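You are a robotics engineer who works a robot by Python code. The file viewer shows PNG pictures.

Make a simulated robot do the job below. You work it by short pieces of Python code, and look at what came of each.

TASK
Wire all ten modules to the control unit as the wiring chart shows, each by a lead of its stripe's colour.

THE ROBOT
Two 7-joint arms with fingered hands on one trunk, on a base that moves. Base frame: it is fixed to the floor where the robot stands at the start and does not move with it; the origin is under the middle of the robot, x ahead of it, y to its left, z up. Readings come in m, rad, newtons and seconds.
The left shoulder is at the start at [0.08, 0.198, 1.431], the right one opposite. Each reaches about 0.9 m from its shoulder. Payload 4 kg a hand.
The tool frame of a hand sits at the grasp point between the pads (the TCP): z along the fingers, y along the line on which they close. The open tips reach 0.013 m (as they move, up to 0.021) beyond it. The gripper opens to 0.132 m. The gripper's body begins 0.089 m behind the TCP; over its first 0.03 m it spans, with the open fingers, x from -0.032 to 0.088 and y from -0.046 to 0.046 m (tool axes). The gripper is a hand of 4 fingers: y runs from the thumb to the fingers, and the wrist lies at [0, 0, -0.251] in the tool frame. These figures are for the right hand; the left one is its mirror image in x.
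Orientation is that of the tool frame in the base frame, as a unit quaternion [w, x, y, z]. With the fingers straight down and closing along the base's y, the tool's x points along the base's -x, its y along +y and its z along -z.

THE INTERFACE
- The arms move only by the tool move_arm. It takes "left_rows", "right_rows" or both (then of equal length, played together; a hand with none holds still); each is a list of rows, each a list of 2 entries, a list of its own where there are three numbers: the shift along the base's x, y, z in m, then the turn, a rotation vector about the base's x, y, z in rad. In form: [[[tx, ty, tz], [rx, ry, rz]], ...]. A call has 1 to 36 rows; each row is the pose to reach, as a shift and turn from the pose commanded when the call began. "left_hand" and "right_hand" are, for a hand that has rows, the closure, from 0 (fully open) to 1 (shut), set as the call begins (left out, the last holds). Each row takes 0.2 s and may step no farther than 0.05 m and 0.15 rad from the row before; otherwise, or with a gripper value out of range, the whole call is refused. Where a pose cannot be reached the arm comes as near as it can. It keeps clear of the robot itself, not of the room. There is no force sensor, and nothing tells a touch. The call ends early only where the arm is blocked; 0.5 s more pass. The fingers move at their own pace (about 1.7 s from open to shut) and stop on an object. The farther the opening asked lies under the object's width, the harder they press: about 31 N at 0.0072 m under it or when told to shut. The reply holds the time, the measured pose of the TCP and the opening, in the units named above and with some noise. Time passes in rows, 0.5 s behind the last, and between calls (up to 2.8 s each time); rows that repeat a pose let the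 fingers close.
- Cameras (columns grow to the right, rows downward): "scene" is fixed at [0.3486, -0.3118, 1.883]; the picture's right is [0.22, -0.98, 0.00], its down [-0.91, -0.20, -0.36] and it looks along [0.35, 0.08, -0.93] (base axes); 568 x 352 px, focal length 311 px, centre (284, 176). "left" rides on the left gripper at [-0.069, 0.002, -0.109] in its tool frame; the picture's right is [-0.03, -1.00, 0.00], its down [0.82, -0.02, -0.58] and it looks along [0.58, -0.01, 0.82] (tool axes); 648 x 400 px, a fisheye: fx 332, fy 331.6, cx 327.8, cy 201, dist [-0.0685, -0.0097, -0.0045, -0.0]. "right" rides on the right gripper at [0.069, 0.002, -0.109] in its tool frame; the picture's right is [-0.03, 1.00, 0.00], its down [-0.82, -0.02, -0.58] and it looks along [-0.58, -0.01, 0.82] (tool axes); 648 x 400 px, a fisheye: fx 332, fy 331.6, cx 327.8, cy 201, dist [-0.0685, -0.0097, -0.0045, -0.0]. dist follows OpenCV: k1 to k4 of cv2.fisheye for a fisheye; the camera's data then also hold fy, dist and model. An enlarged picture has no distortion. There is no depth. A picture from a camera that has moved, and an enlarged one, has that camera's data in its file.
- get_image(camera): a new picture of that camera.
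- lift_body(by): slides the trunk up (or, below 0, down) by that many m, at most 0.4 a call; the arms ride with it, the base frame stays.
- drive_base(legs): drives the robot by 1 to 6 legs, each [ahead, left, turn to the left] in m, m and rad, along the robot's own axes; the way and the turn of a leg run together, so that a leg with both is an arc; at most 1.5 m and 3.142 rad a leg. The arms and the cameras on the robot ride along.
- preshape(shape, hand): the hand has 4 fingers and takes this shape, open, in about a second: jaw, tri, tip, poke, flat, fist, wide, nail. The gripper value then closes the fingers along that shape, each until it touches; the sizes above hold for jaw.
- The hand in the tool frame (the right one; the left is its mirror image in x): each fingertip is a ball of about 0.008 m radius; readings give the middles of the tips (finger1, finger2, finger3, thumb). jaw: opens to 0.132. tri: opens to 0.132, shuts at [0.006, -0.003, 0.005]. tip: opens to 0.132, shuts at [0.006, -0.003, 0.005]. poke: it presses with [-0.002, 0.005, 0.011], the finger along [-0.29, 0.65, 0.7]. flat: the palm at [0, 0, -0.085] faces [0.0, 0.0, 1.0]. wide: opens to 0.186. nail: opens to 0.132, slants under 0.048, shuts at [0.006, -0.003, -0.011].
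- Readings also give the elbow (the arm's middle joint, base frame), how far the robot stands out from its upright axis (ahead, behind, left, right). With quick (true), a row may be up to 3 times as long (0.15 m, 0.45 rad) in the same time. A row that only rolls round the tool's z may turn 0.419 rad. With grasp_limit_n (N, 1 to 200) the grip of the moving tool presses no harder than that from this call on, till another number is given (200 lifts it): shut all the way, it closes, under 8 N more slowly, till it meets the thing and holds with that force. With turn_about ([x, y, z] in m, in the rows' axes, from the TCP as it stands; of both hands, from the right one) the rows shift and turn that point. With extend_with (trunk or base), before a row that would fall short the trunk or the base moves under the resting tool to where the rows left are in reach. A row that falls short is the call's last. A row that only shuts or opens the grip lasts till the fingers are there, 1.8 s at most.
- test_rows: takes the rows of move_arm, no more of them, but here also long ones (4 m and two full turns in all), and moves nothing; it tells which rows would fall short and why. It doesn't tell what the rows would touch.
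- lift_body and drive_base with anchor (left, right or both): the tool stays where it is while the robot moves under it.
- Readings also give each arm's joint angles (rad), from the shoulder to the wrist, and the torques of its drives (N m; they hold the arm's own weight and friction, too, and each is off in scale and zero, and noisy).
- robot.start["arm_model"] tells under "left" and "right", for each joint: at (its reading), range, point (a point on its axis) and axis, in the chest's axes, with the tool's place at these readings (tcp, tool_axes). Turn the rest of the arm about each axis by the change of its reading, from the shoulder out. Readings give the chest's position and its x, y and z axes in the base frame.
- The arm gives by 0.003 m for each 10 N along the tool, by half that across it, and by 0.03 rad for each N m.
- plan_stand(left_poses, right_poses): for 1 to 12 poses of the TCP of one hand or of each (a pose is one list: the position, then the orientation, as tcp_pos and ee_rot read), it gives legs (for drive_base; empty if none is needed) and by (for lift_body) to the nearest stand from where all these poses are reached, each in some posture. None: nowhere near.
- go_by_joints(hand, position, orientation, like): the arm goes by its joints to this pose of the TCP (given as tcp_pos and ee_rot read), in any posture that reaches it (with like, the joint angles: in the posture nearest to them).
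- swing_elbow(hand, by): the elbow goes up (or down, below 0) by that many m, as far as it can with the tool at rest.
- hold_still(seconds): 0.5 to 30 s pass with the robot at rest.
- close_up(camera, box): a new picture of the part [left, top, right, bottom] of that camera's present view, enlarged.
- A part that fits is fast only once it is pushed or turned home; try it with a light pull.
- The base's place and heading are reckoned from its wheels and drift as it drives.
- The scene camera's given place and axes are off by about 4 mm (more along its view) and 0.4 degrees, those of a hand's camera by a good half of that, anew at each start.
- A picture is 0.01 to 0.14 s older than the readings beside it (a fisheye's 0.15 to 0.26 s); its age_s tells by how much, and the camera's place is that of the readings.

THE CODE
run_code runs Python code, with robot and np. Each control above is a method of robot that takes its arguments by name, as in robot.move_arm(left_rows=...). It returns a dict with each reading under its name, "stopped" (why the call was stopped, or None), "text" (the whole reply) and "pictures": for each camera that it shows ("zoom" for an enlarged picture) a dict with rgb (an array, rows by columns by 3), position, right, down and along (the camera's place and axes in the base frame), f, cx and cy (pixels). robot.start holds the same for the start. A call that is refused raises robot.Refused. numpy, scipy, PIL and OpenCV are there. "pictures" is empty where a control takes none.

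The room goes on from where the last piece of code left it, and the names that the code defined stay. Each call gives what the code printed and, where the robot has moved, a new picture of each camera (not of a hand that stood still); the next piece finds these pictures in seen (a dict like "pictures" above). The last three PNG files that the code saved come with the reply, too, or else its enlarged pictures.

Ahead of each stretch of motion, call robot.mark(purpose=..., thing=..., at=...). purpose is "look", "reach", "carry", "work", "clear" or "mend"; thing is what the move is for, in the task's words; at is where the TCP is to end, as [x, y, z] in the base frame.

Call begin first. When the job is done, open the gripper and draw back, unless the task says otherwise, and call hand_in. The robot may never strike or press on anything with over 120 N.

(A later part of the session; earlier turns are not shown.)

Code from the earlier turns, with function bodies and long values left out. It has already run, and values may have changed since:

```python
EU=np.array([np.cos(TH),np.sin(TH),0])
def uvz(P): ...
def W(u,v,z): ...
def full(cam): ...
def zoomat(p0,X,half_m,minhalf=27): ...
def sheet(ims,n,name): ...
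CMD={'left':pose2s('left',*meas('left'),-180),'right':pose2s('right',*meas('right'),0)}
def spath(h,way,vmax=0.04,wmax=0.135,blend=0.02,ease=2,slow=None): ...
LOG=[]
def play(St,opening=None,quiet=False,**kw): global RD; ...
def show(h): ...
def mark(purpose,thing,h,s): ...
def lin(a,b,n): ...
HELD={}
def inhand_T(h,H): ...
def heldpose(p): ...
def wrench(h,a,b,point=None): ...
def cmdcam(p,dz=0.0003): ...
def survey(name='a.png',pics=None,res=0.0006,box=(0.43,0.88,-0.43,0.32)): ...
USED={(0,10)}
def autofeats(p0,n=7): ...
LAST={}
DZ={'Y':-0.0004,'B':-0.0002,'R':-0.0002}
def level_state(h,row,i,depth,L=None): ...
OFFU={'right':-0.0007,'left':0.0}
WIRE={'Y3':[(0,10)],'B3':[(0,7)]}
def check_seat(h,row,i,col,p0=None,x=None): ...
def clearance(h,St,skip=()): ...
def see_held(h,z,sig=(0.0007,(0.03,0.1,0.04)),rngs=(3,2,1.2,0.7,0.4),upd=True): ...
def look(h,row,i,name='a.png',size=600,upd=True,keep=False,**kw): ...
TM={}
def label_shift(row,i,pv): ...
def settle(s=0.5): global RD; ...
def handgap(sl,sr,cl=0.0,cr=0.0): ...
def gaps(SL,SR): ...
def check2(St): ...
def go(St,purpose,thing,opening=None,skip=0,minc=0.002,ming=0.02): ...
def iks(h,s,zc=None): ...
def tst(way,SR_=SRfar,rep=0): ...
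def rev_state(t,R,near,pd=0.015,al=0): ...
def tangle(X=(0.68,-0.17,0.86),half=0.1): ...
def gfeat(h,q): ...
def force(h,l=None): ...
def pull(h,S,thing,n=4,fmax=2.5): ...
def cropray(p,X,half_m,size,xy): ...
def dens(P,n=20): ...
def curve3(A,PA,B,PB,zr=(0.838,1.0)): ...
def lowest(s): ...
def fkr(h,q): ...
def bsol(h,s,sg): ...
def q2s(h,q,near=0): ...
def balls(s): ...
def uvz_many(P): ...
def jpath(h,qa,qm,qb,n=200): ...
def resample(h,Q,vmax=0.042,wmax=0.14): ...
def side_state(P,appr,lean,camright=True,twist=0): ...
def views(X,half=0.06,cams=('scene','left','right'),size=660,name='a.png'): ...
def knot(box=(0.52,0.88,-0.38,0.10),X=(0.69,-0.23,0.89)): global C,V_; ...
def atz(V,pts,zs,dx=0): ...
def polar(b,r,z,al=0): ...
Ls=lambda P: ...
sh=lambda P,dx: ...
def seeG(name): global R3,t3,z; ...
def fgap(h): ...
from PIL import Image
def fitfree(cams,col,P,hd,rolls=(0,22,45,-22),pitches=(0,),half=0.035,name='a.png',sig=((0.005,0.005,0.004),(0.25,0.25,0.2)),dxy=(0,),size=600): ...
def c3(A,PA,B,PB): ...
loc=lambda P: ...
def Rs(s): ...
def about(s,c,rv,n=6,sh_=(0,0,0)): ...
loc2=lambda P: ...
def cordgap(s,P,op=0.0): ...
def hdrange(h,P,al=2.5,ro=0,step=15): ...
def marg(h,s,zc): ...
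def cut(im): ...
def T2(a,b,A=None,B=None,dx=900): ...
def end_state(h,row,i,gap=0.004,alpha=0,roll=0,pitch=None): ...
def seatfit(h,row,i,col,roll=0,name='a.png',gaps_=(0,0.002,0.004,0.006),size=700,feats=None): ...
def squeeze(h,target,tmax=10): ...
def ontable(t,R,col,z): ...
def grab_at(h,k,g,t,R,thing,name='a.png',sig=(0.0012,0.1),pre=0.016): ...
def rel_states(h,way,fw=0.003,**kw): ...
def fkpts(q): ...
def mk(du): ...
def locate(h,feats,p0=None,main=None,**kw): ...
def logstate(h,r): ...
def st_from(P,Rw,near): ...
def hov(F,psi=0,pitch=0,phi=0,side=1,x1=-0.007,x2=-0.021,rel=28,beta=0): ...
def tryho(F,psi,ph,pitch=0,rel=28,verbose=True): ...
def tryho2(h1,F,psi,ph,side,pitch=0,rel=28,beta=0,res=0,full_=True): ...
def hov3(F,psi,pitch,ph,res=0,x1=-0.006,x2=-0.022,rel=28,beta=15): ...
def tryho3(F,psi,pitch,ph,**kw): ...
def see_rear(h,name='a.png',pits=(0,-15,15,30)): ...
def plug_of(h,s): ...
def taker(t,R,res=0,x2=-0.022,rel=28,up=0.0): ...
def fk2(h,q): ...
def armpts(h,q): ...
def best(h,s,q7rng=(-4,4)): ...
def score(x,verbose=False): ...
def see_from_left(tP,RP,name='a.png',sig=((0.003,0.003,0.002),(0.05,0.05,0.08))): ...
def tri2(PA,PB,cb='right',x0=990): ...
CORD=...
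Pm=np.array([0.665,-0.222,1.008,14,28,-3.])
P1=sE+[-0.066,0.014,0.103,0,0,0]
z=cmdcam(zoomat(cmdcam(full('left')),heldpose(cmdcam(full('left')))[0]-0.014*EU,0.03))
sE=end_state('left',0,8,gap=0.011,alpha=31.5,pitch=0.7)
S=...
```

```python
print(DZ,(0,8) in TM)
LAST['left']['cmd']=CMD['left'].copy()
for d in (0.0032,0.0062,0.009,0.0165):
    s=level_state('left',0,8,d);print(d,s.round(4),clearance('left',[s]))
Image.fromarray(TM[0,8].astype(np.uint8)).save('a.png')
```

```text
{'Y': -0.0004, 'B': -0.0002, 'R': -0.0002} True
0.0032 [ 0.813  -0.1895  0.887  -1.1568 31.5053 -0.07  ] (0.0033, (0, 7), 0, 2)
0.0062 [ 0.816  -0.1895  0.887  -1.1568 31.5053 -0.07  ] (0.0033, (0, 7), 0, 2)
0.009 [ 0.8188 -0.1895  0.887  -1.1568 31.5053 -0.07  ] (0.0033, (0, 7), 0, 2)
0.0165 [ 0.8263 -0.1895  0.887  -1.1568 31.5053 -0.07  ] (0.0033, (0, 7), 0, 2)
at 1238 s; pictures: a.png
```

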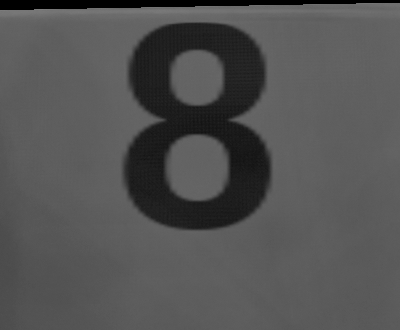

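```python
h='left';L0=dict(LAST[h]);OFFU[h]=float(np.clip(LAST[h]['tp'][0]-CMD[h][0],-0.003,0.002))
base=LOG[-1];s0=level_state(h,0,8,-0.002,L0);s1=level_state(h,0,8,0.0035,L0)
mark('work','yellow plug into port 8',h,level_state(h,0,8,0.009,L0))
play({h:lin(CMD[h],s0,2)+lin(s0,s1,3)},quiet=True);settle()
print('mouth force',wrench(h,base,LOG[-1])[0].round(1),fgap(h));show(h)
a,f,e=look(h,0,8);print(label_shift(0,8,LAST[h]['pv']));LAST[h]['base']=base
```

```text
mouth force [0.7 0.7 1.6] (np.float64(25.4), np.float64(22.9))
left t=1240.0 [ 0.813  -0.1889  0.8879] [-0.8 31.7 -0.5] err mm [-0.2  0.6  1. ] deg [ 0.4  0.2 -0.4] w=9.2 q [-0.69  0.47  0.19  0.94  2.39  1.38  1.92]
locate [3.2 0.3 0.3] +- [0.26 0.58 0.44] [ 0.3 -0.2 -0.4] s1.10:28/0.3 s1.5:26/0.1 s0.3:25/0.2
held [ 18.93  -0.01 -14.39   2.14 -33.52   1.36] n 72 res 0.54
tip: ahead 3.99 left -0.32 up -1.11 | front face: ahead -5.00 left -0.41 up -0.81 | yaw 0.6 pitch -1.9 roll -0.1
hand-CMD [ 1.   0.  -0.3  0.4  0.2 -0.3]
(0.0, -0.0001, 0.9916117787361145)
at 1240 s; pictures: scene, left, a.png
```

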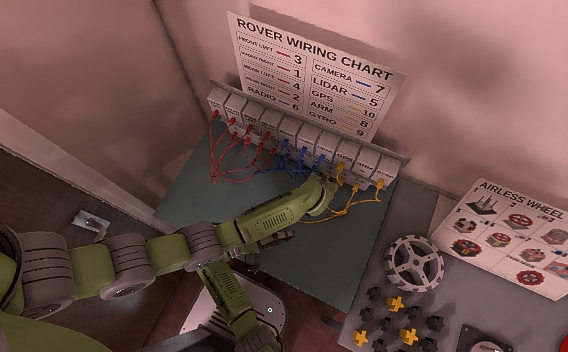

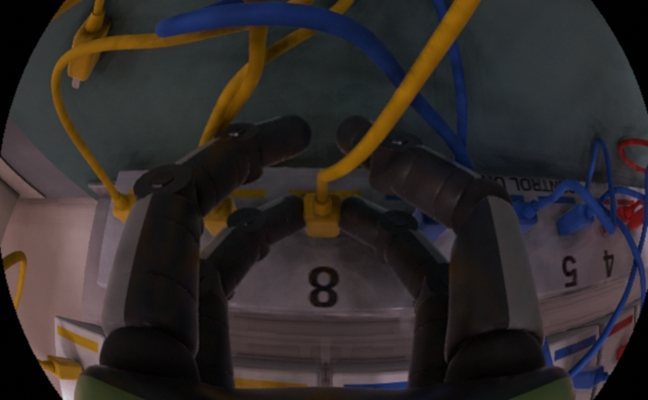

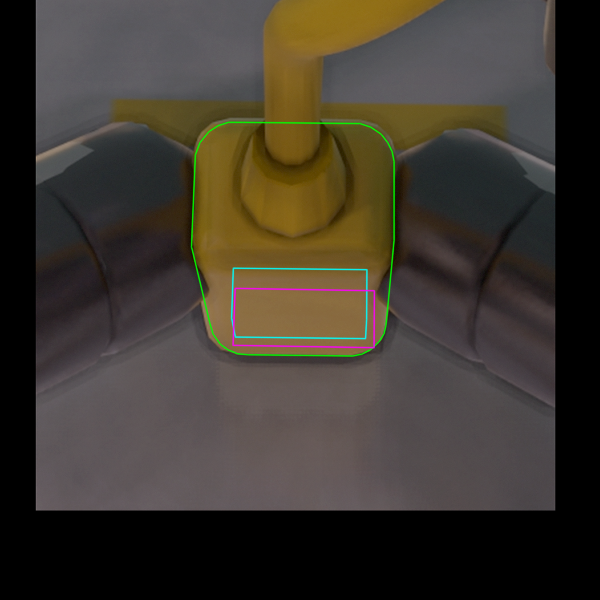

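```python
s2=level_state(h,0,8,0.0065,L0);s3=level_state(h,0,8,0.0145,L0);s3[2]-=0.0002
play({h:lin(CMD[h],s2,2)+lin(s2,s3,3)},quiet=True)
print('push force',wrench(h,base,LOG[-1])[0].round(1),fgap(h));show(h)
a,f,e=look(h,0,8);print(label_shift(0,8,LAST[h]['pv']));LAST[h]['base']=base
```

```text
push force [ 8.2 -0.4  1. ] (np.float64(25.4), np.float64(21.5))
left t=1241.5 [ 0.82   -0.1904  0.8859] [-0.6 31.6 -0.6] err mm [-4.2 -0.9 -0.9] deg [ 0.6  0.1 -0.5] w=9.2 q [-0.68  0.52  0.17  0.9   2.4   1.35  1.93]
locate [ 1.3 -0.8  0.6] +- [0.26 0.6  0.43] [ 0.2  0.3 -0.2] s1.5:28/0.2 s1.10:28/0.2 s0.3:17/0.3
held [ 18.92  -0.13 -13.07   1.43 -31.     0.65] n 69 res 0.68
tip: ahead 9.11 left -0.32 up -1.08 | front face: ahead 0.11 left -0.34 up -1.17 | yaw 0.1 pitch 0.5 roll -0.5
hand-CMD [-4.2  0.1 -1.5  0.4  0.  -0.3]
(0.0002, -0.0002, 0.9831635355949402)
at 1241 s; pictures: scene, left, a.png
```

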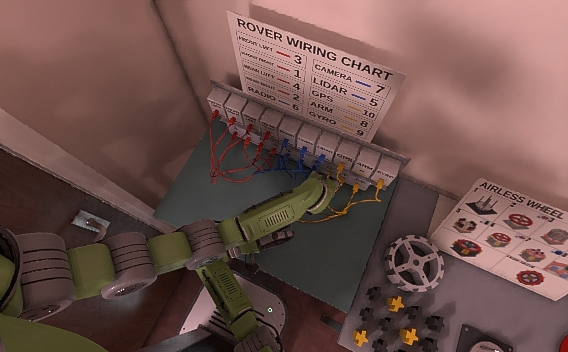

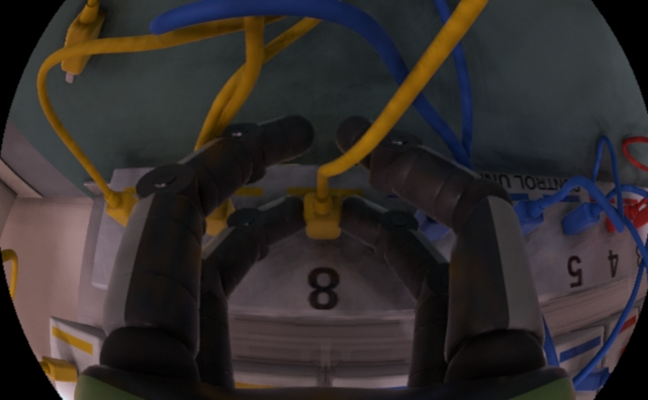

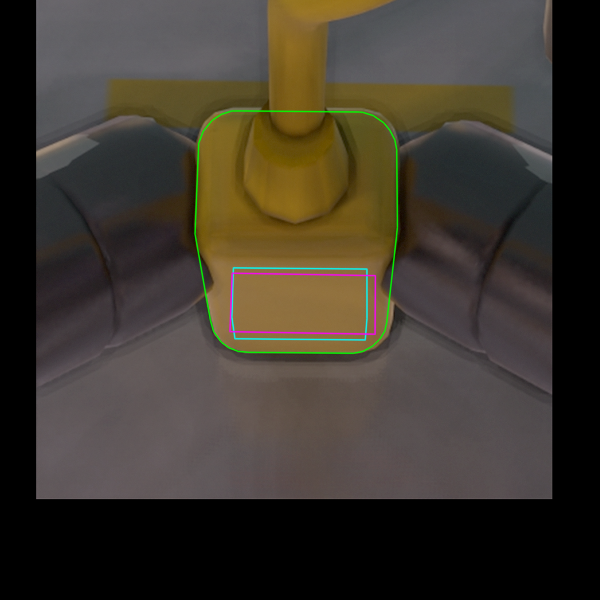

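```python
s=CMD[h]+[0.0035,0,0.0004,0,0,0]
play({h:lin(CMD[h],s,2)},quiet=True)
print('push force',wrench(h,base,LOG[-1])[0].round(1),fgap(h));show(h)
a,f,e=look(h,0,8);print(label_shift(0,8,LAST[h]['pv']));LAST[h]['base']=base
```

```text
push force [11.7 -0.7  0. ] (np.float64(25.4), np.float64(23.4))
left t=1242.2 [ 0.8221 -0.1902  0.8867] [-0.6 31.6 -0.6] err mm [-5.7 -0.7 -0.5] deg [ 0.6  0.1 -0.5] w=8.7 q [-0.67  0.52  0.16  0.89  2.41  1.35  1.93]
locate [ 1.2 -0.2 -0.2] +- [0.33 0.76 0.45] [ 1.2  0.4 -0.4] s1.5:24/0.1 s1.10:28/0.2
held [ 18.57  -0.31 -12.72   0.78 -31.26   0.04] n 68 res 0.54
tip: ahead 11.52 left -0.56 up -0.98 | front face: ahead 2.52 left -0.49 up -1.02 | yaw -0.5 pitch 0.3 roll -0.7
hand-CMD [-4.8  0.2 -1.9  0.4  0.  -0.3]
(0.0001, -0.0001, 0.9819832444190979)
at 1242 s; pictures: scene, a.png
```

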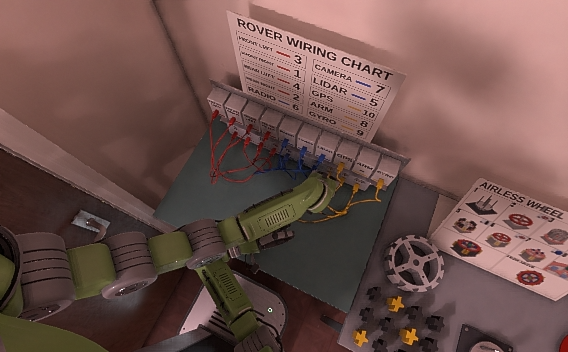

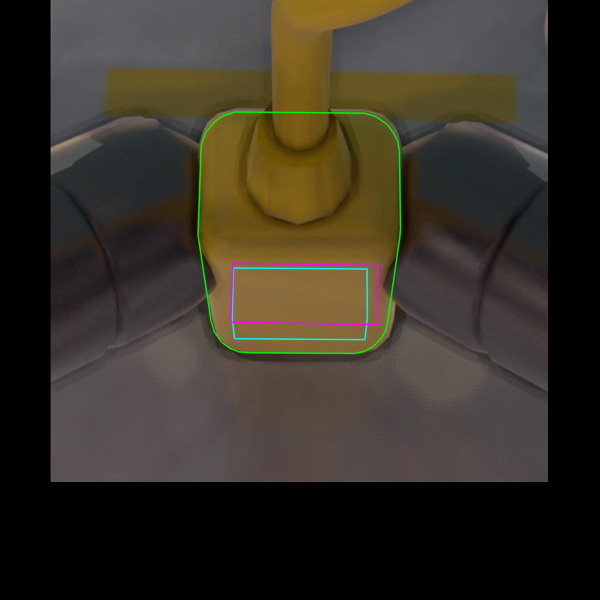

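```python
s=CMD[h]+[0.0025,0,0.0003,0,0,0]
play({h:lin(CMD[h],s,2)},quiet=True)
print('push force',wrench(h,base,LOG[-1])[0].round(1),fgap(h));show(h)
a,f,e=look(h,0,8);print(label_shift(0,8,LAST[h]['pv']),(f[0]+2.47*f[2])*1000);LAST[h]['base']=base
```

```text
push force [15.   0.1  2. ] (np.float64(25.4), np.float64(22.7))
left t=1242.9 [ 0.8226 -0.1903  0.8866] [-0.6 31.6 -0.6] err mm [-7.7 -0.8 -0.9] deg [ 0.6  0.1 -0.5] w=8.7 q [-0.67  0.53  0.16  0.88  2.41  1.34  1.93]
locate [ 1.3 -0.2 -0.3] +- [0.33 0.77 0.45] [ 1.5  0.6 -0.3] s1.5:24/0.1 s1.10:28/0.2
held [ 18.07  -0.28 -11.99   0.74 -30.96   0.09] n 71 res 0.87
tip: ahead 11.35 left -0.56 up -0.87 | front face: ahead 2.35 left -0.49 up -0.95 | yaw -0.5 pitch 0.5 roll -0.6
hand-CMD [-6.7  0.1 -2.5  0.5 -0.  -0.3]
(0.0, -0.0001, 0.9794333577156067) -0.005106186968780249
at 1243 s; pictures: scene, a.png
```

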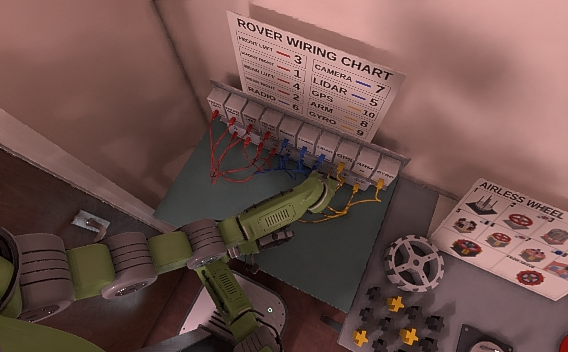

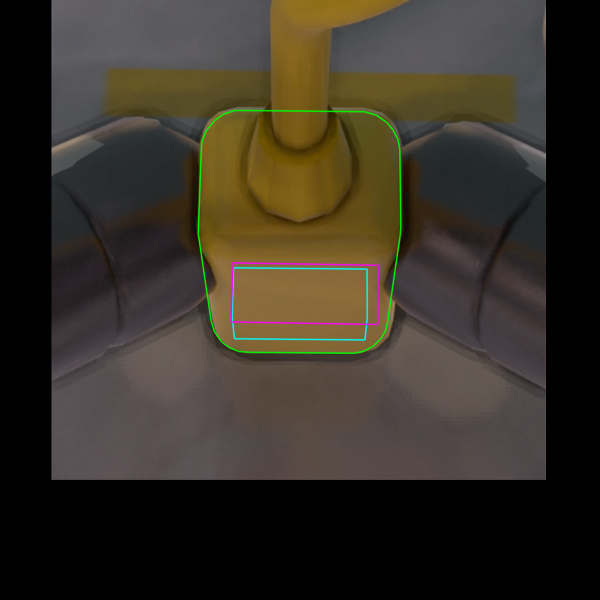

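```python
L=LAST[h];lag=CMD[h][0]-L['tp'][0]+OFFU[h];print(lag)
play({h:lin(CMD[h],CMD[h]+[-(lag+0.0028),0,-0.0007,0,0,0],3)},quiet=True);settle()
print('pull force',wrench(h,base,LOG[-1])[0].round(1),fgap(h));show(h)
a,f,e=look(h,0,8);print(label_shift(0,8,LAST[h]['pv']),(f[0]+2.47*f[2])*1000);LAST[h]['base']=base
C=survey('c.png',res=0.0005,box=(0.45,0.88,-0.43,0.0))
tb,Rb=fitfree(['scene','right','left'],'Y',(0.739,-0.286,0.848),-39,rolls=(0,45,90,-45),name='b.png',dxy=(-0.005,0,0.005))
```

```text
0.007530304112945974
pull force [-1.5 -0.1  1.9] (np.float64(25.4), np.float64(22.7))
left t=1244.4 [ 0.8207 -0.1897  0.8853] [-0.6 31.6 -0.6] err mm [ 0.8 -0.2 -1.5] deg [ 0.5  0.1 -0.5] w=8.2 q [-0.68  0.5   0.18  0.91  2.4   1.36  1.92]
locate [ 1.6 -0.4 -0.8] +- [0.32 0.76 0.45] [ 1.2  1.  -0.7] s1.5:26/0.1 s1.10:28/0.2
held [ 18.08  -0.64 -12.59   0.25 -32.54  -0.39] n 54 res 0.91
tip: ahead 10.01 left -0.56 up -0.66 | front face: ahead 1.01 left -0.41 up -0.50 | yaw -0.9 pitch -1.0 roll -0.9
hand-CMD [ 2.   0.6 -0.8  0.4  0.  -0.3]
(0.0, -0.0001, 0.9780004620552063) -0.22843953571452655
0 R [0.8516 0.1902] 1 n 32 area 224
1 R [0.857  0.1357] 3 n 56 area 240
2 R [0.8512 0.0815] 3 n 35 area 251
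3 R [0.8477 0.029 ] 0 n 22 area 218
4 B [ 0.8461 -0.021 ] 20 n 18 area 236
5 B [ 0.8418 -0.07  ] 52 n 15 area 216
6 Y [ 0.8501 -0.2961] 0 n 32 area 239
7 Y [ 0.746  -0.2933] -44 n 29 area 604
face [ 0.7489 -0.2957  0.8476] ypr [-42.8   0.6  89.8] n 180 0.39 low -0.4
at 1244 s; pictures: scene, a.png, c.png, b.png
```

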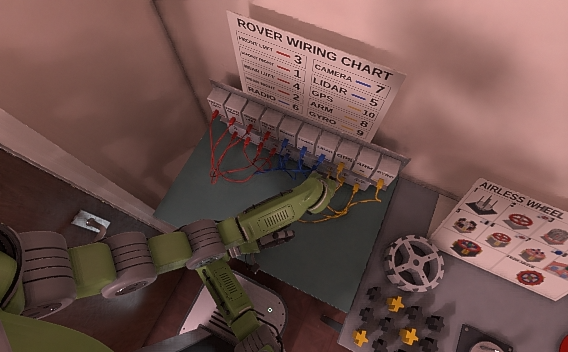

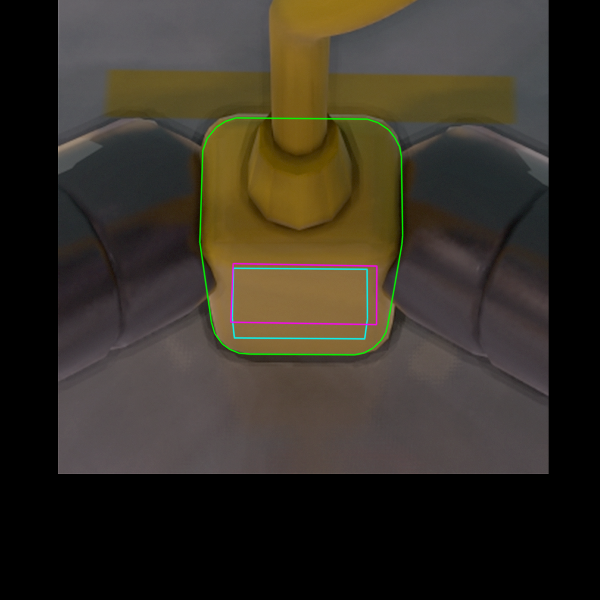

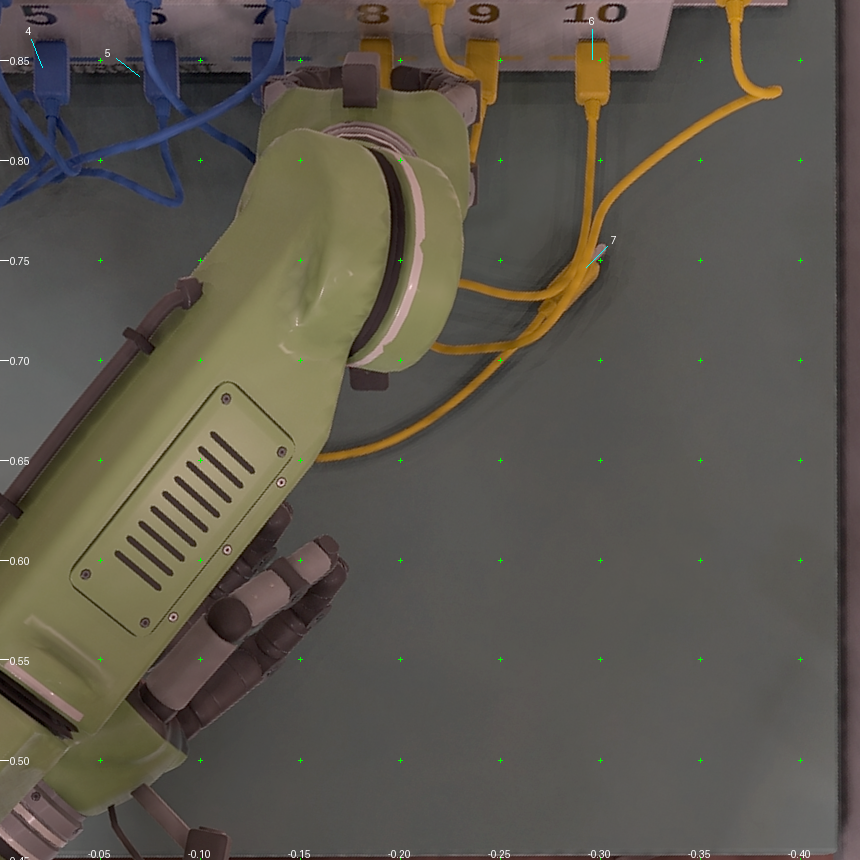

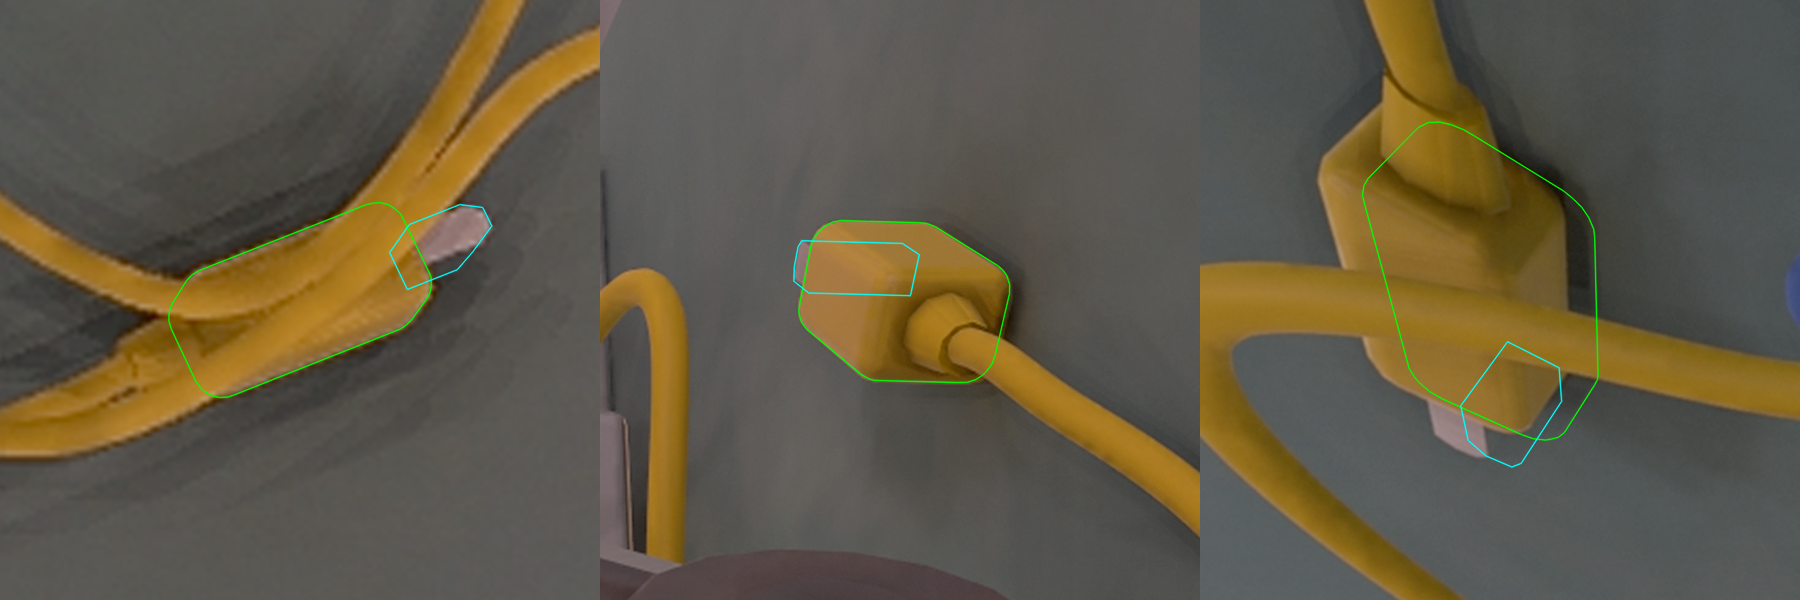

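```python
USED.add((0,8));WIRE.setdefault('Y1',[]).append((0,8))
c=CMD['left'].copy();c1=c+[0.0035,0,0,0,0,0];CMD['left']=c1
way=[c1+[-0.005,0.001,0.020,0,0,0],c1+[-0.028,0.008,0.055,0,0,0],np.array([0.735,-0.172,1.01,0,27,0])]
S=np.r_[[c1,c1],spath('left',way,vmax=0.022,blend=0.01)];CMD['left']=c
print(len(S),[clearance('left',[s],skip={(0,8)})[:2] for s in S],gaps(S,[CMD['right']]),check2({'left':S}))
mark('clear','yellow plug in port 8','left',S[-1])
play({'left':S},{'left':0.0225});settle();print(force('left'))
C=survey('c.png',res=0.0005,box=(0.45,0.88,-0.43,0.0))
Image.fromarray(full('left')['rgb']).resize((1296,800)).save('a.png');Image.fromarray(full('right')['rgb']).resize((1296,800)).save('b.png')
```

```text
11 [(0.0032, (0, 7)), (0.0032, (0, 7)), (0.0093, (0, 7)), (0.0155, (1, 7)), (0.0173, (1, 7)), (0.0202, (1, 7)), (0.0254, (1, 7)), (0.032, (1, 7)), (0.0452, (1, 7)), (0.0563, (1, 7)), (0.0626, (1, 7))] 0.0315 every row is in reach
left fingertips at the last pose, as now bent (base frame): [[0.647, -0.334, 0.993], [0.677, -0.342, 1.01], [0.683, -0.316, 1.01], [0.651, -0.31, 0.993]]
left t=1247.1 [ 0.7365 -0.1727  1.0112] [ 0.4 27.1 -0.1] err mm [ 1.5 -0.7  1.2] deg [ 0.4  0.1 -0.1] w=22.1 q [-0.74  0.19  0.58  1.29  2.12  2.08  1.52]
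[ 0.9 -0.6 -1.8]
0 R [0.8514 0.1902] 2 n 31 area 226
1 R [0.8567 0.1357] 2 n 46 area 234
2 R [0.8446 0.0811] 8 n 28 area 301
3 R [0.8476 0.0292] 0 n 23 area 225
4 B [ 0.8459 -0.0202] 24 n 17 area 234
5 B [ 0.8431 -0.0722] 40 n 24 area 259
6 B [ 0.8369 -0.1472] -76 n 12 area 230
7 Y [ 0.8478 -0.1878] 0 n 20 area 220
8 Y [ 0.8472 -0.238 ] 0 n 22 area 310
9 Y [ 0.85   -0.2962] 0 n 33 area 239
10 Y [ 0.7495 -0.2992] -61 n 36 area 723
at 1248 s; pictures: scene, left, c.png, a.png, b.png
```

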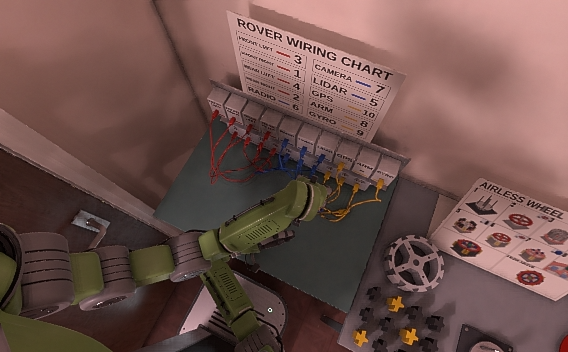

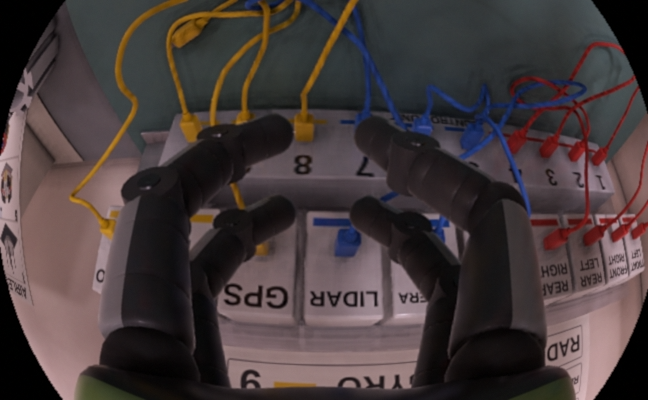

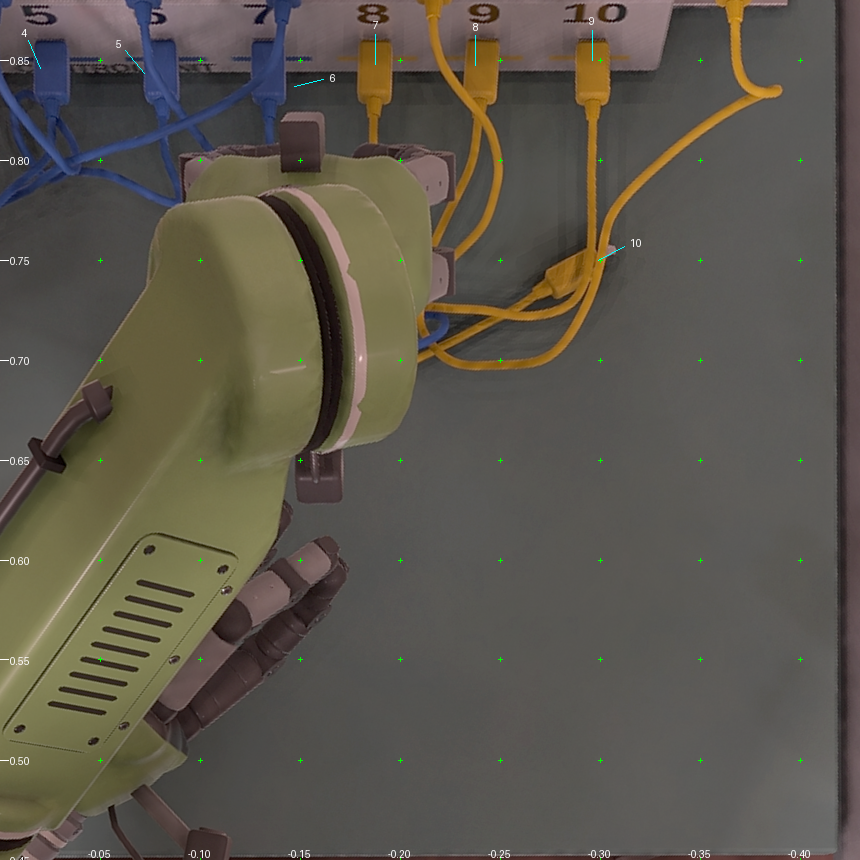

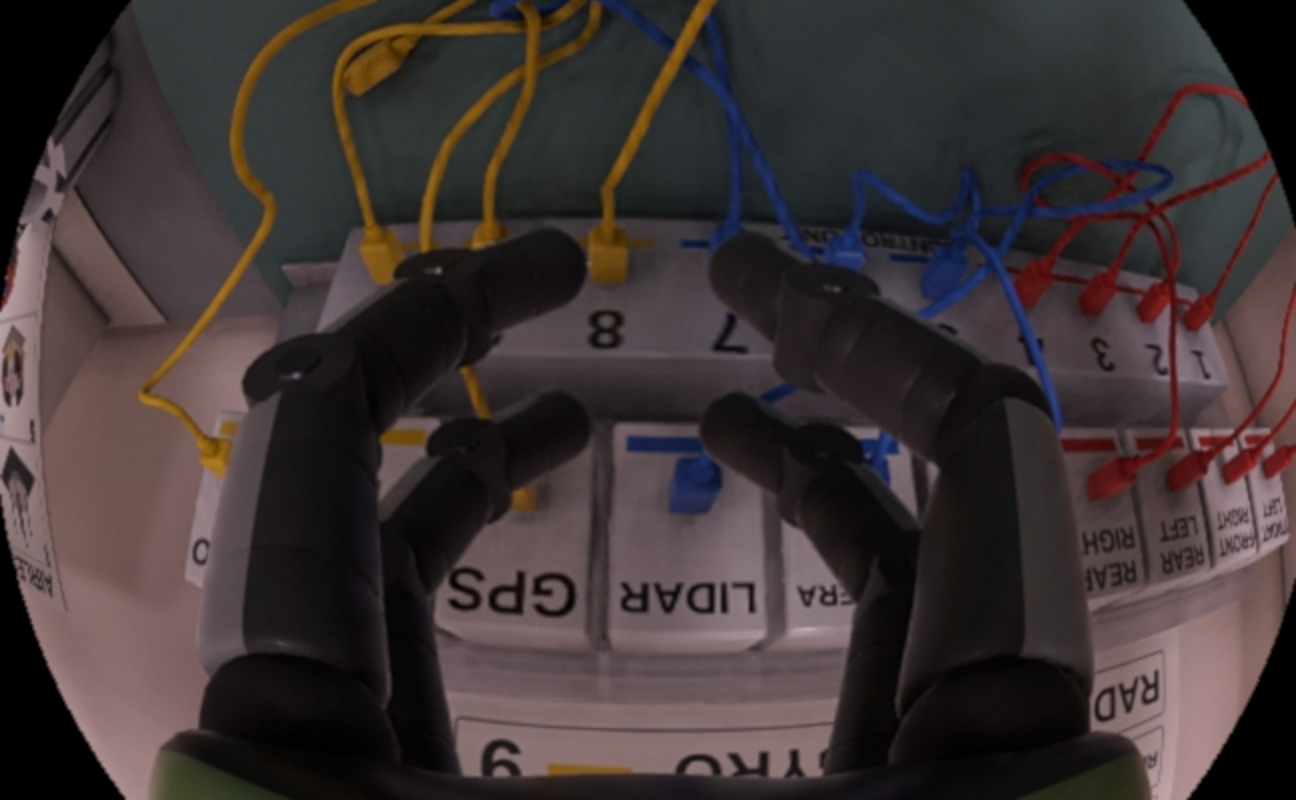

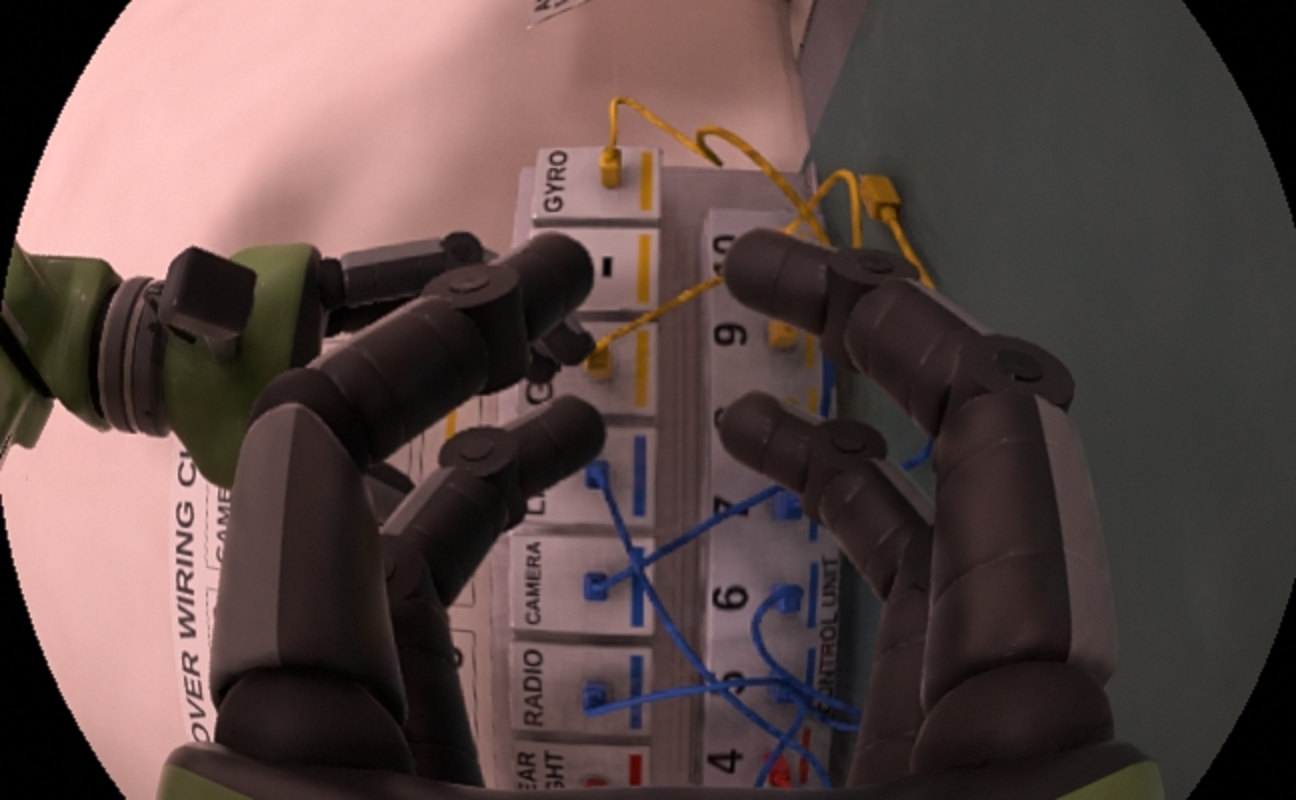

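```python
p0=full('left');x,V=locate('left',autofeats(p0),p0)
ims=[check_seat('left',r,i,c,p0,x) for r,i,c in((0,8,'Y'),(1,7,'B'),(0,10,'Y'),(1,10,'Y'))]
sheet([im for im in ims if im is not None],4,'a.png')
SL=spath('left',[[0.70,-0.06,1.05,0,24,0],[0.63,0.07,1.06,0,20,0]],vmax=0.04)
SR=spath('right',[[0.60,-0.21,0.975,25,0,-55],[0.61,-0.28,0.99,-10,10,0]],vmax=0.04)
print(len(SL),len(SR))
for d in (3,4,5,6):
    SR2=np.r_[np.repeat([CMD['right']],d,0),SR];print(d,gaps(SL,SR2),check2({'left':SL,'right':SR2}))
```

```text
locate [ 0.8 -0.   0.4] +- [0.96 0.81 0.77] [-0.6 -1.1 -1.9] s1.3:25/0.3 s1.2:23/0.2 s1.1:21/0.1
seat 0 8 face (ahead,left,up) mm [-0.42 -1.47 -1.08] ypr [-1.6  3.8  0.2] n 82 sd [0.5  0.16 0.44]
seat 1 7 face (ahead,left,up) mm [-1.46 -0.81  0.12] ypr [-3.6 -0.   0. ] n 84 sd [0.78 0.11 0.3 ]
seat 0 10 face (ahead,left,up) mm [-2.59 -1.89 -0.17] ypr [-0.3 -0.1  0. ] n 65 sd [0.42 0.38 0.42]
seat 1 10 face (ahead,left,up) mm [-1.34 -2.57 -0.23] ypr [0.5 0.6 1.4] n 39 sd [0.76 1.03 0.37]
9 16
3 0.0071 every row is in reach
left fingertips at the last pose, as now bent (base frame): [[0.594, -0.081, 1.047], [0.626, -0.089, 1.06], [0.634, -0.051, 1.06], [0.601, -0.044, 1.047]]
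right fingertips at the last pose, as now bent (base frame): [[0.509, -0.376, 0.984], [0.541, -0.389, 0.99], [0.526, -0.426, 0.99], [0.494, -0.412, 0.984]]
4 0.0154 every row is in reach
left fingertips at the last pose, as now bent (base frame): [[0.594, -0.081, 1.047], [0.626, -0.089, 1.06], [0.634, -0.051, 1.06], [0.601, -0.044, 1.047]]
right fingertips at the last pose, as now bent (base frame): [[0.509, -0.376, 0.984], [0.541, -0.389, 0.99], [0.526, -0.426, 0.99], [0.494, -0.412, 0.984]]
5 0.0154 every row is in reach
left fingertips at the last pose, as now bent (base frame): [[0.594, -0.081, 1.047], [0.626, -0.089, 1.06], [0.634, -0.051, 1.06], [0.601, -0.044, 1.047]]
right fingertips at the last pose, as now bent (base frame): [[0.509, -0.376, 0.984], [0.541, -0.389, 0.99], [0.526, -0.426, 0.99], [0.494, -0.412, 0.984]]
6 0.0154 every row is in reach
left fingertips at the last pose, as now bent (base frame): [[0.594, -0.081, 1.047], [0.626, -0.089, 1.06], [0.634, -0.051, 1.06], [0.601, -0.044, 1.047]]
right fingertips at the last pose, as now bent (base frame): [[0.509, -0.376, 0.984], [0.541, -0.389, 0.99], [0.526, -0.426, 0.99], [0.494, -0.412, 0.984]]
at 1248 s; pictures: scene, a.png
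```

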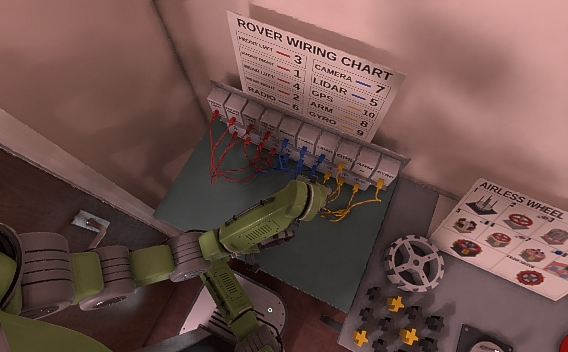

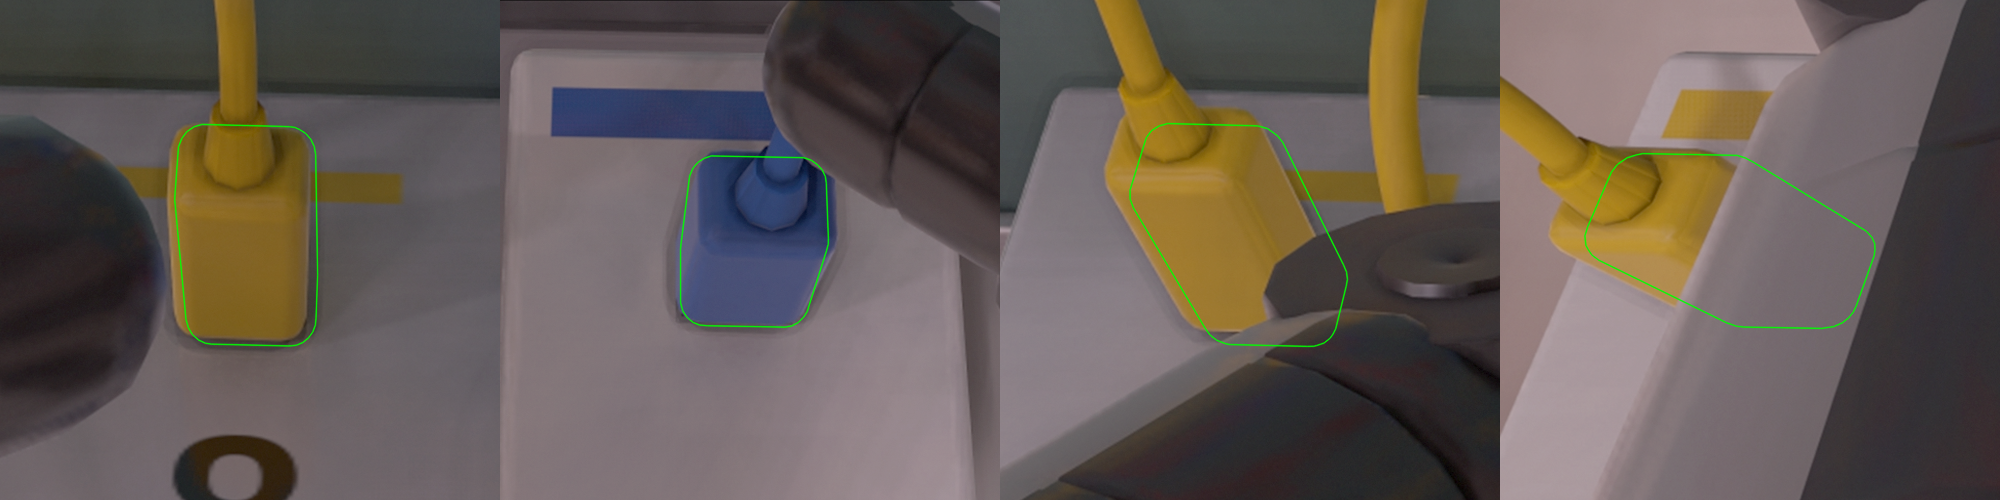

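```python
SL=spath('left',[[0.725,-0.115,1.06,0,24,0],[0.69,-0.02,1.08,0,22,0],[0.63,0.08,1.07,0,20,0]],vmax=0.04)
SR=spath('right',[[0.595,-0.21,0.972,25,0,-55],[0.61,-0.27,0.975,-15,12,0]],vmax=0.04)
SR2=np.r_[np.repeat([CMD['right']],5,0),SR];print(gaps(SL,SR2))
go({'left':SL,'right':SR2},'clear','yellow plug in port 8',ming=0.02);settle()
for h in ('left','right'): print(h,fk2(h,LOG[-1][h+'_joint angles'])[3].round(3),force(h))
C=survey('c.png',res=0.0005,box=(0.45,0.88,-0.43,0.0))
Image.fromarray(full('left')['rgb']).resize((1296,800)).save('a.png');Image.fromarray(full('right')['rgb']).resize((1296,800)).save('b.png')
```

```text
0.0304
left t=1252.9 [0.63   0.0793 1.0702] [ 0.2 20.2 -0. ] err mm [ 0.  -0.7  0.2] deg [ 0.2  0.2 -0. ] w=22.1 q [-0.23 -0.61  1.16  1.78  1.95  2.65  0.66]
right t=1252.9 [ 0.6105 -0.2711  0.9755] [-14.8  11.9  -0.5] err mm [ 0.5 -1.1  0.5] deg [ 0.2 -0.1 -0.5] w=23.9 q [-0.01 -0.27  0.43  2.09  1.84  2.8   0.56]
left [0.286 0.138 1.12 ] [-3.5  1.6 -1.6]
right [ 0.281 -0.252  1.06 ] [-0.8  0.1  1.6]
0 R [0.8518 0.1902] 2 n 33 area 220
1 R [0.857  0.1358] 3 n 51 area 240
2 R [0.8446 0.0822] 12 n 28 area 300
3 R [0.8474 0.0292] 0 n 13 area 237
4 B [ 0.8469 -0.0253] 0 n 29 area 248
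5 B [ 0.8435 -0.0721] 40 n 22 area 244
6 B [ 0.8499 -0.1339] 1 n 33 area 236
7 Y [ 0.8474 -0.1884] -4 n 24 area 231
8 Y [ 0.8585 -0.2413] -2 n 56 area 313
9 Y [ 0.8502 -0.2962] 0 n 34 area 246
10 Y [ 0.7496 -0.2994] -61 n 35 area 720
at 1253 s; pictures: scene, right, left, c.png, a.png, b.png
```

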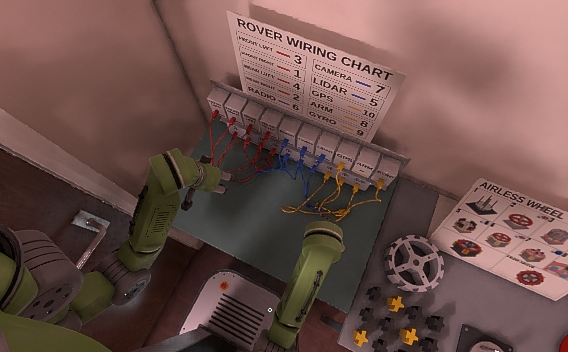

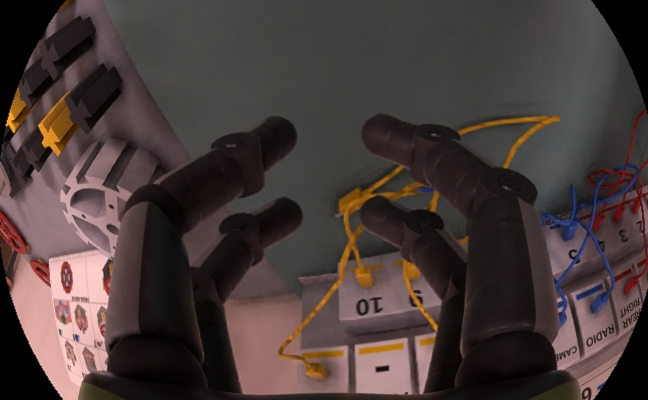

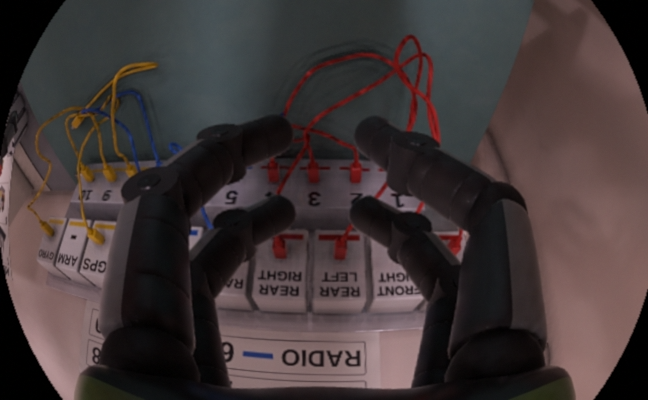

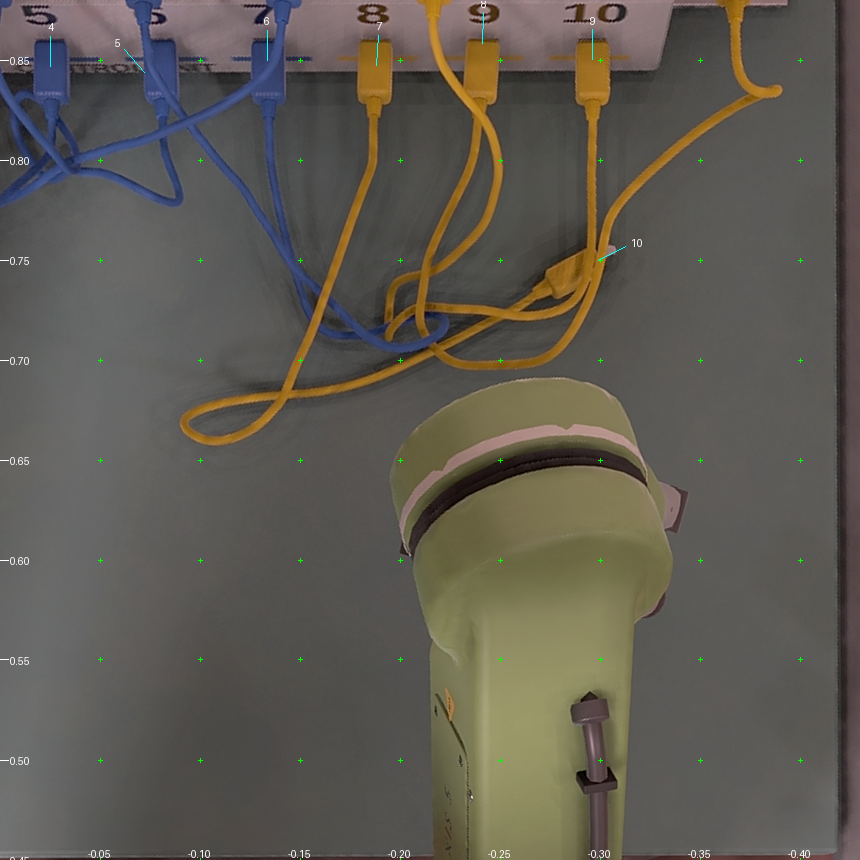

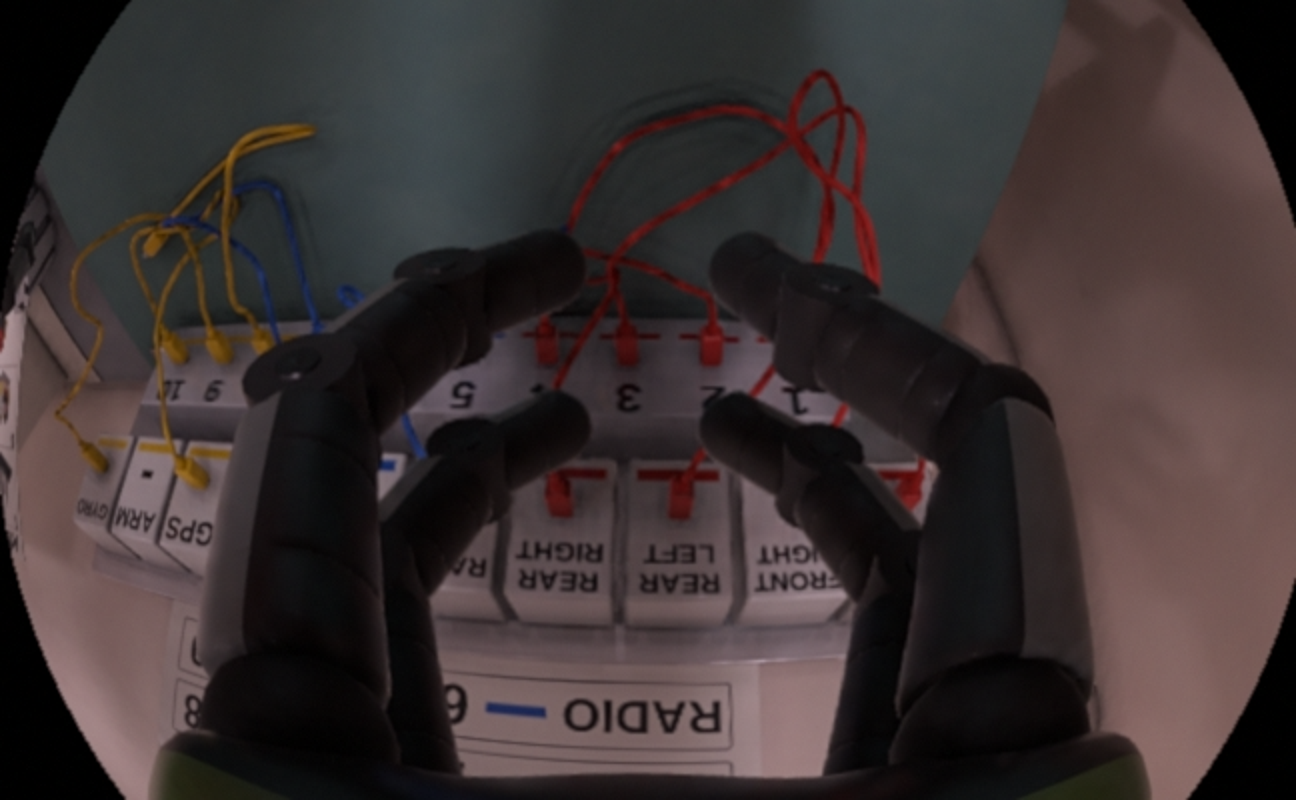

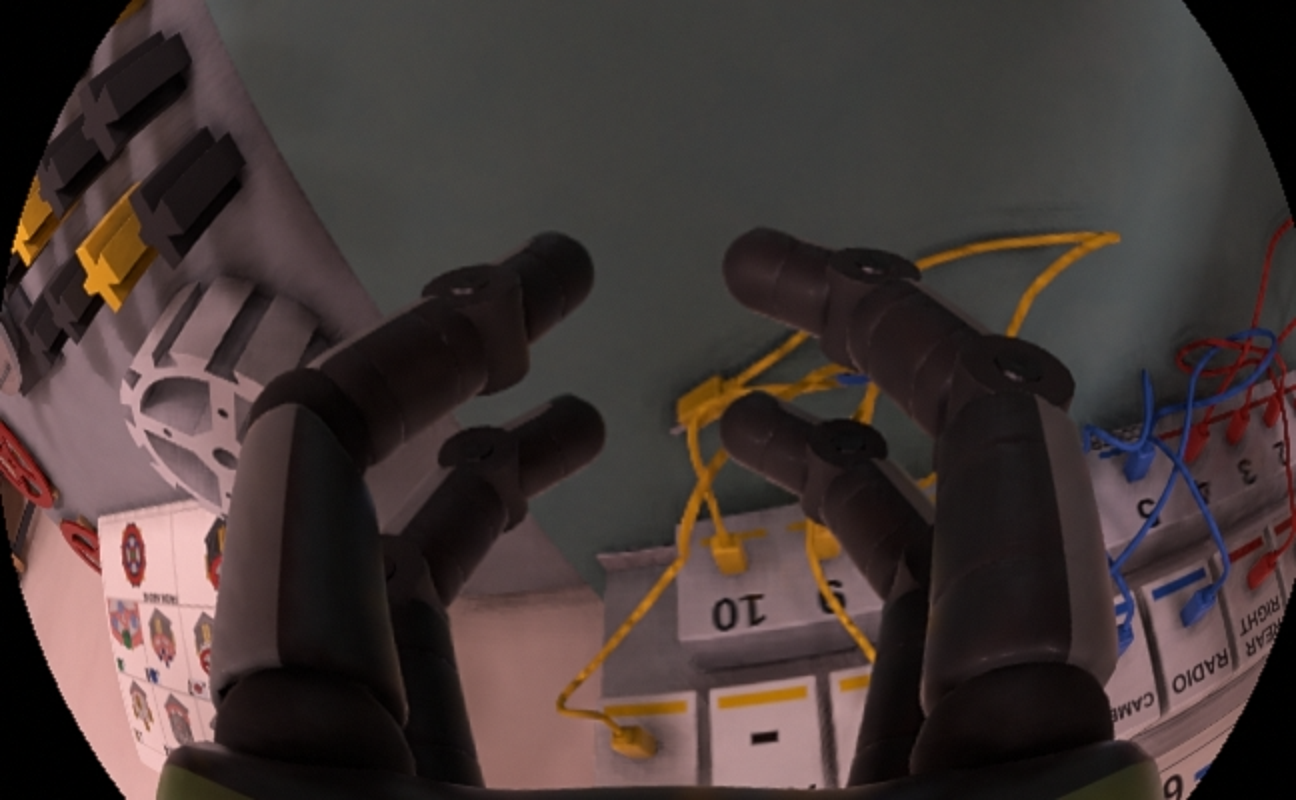

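```python
X=W(0.725,-0.235,0.87)
Z={c:zoomat(full(c),X,0.10) for c in ('scene','left','right')}
for c in ('left','right'): Z[c]=cmdcam(Z[c])
for c in Z: print(c,Z[c]['rgb'].shape,uvz(np.array(Z[c]['position'])).round(3))
br=lambda a:np.clip(a.astype(float)*1.5,0,255).astype(np.uint8)
sheet([Image.fromarray(br(Z[c]['rgb'])).resize((990,int(990*Z[c]['rgb'].shape[0]/Z[c]['rgb'].shape[1])),Image.BICUBIC) for c in ('left','right')],2,'a.png')
Image.fromarray(br(Z['scene']['rgb'])).resize((1704,1056),Image.BICUBIC).save('b.png')
tb,Rb=fitfree(['scene','right'],'Y',(0.743,-0.287,0.848),-61,rolls=(0,45,90,-45),name='c.png',dxy=(-0.004,0,0.004))
```

```text
scene (352, 568, 3) [ 0.416 -0.229  1.882]
left (648, 648, 3) [0.511 0.078 1.147]
right (648, 648, 3) [ 0.507 -0.241  1.066]
face [ 0.7491 -0.2973  0.8476] ypr [-62.1  -1.  -88. ] n 114 0.31 low -1.0
at 1253 s; pictures: a.png, b.png, c.png
```

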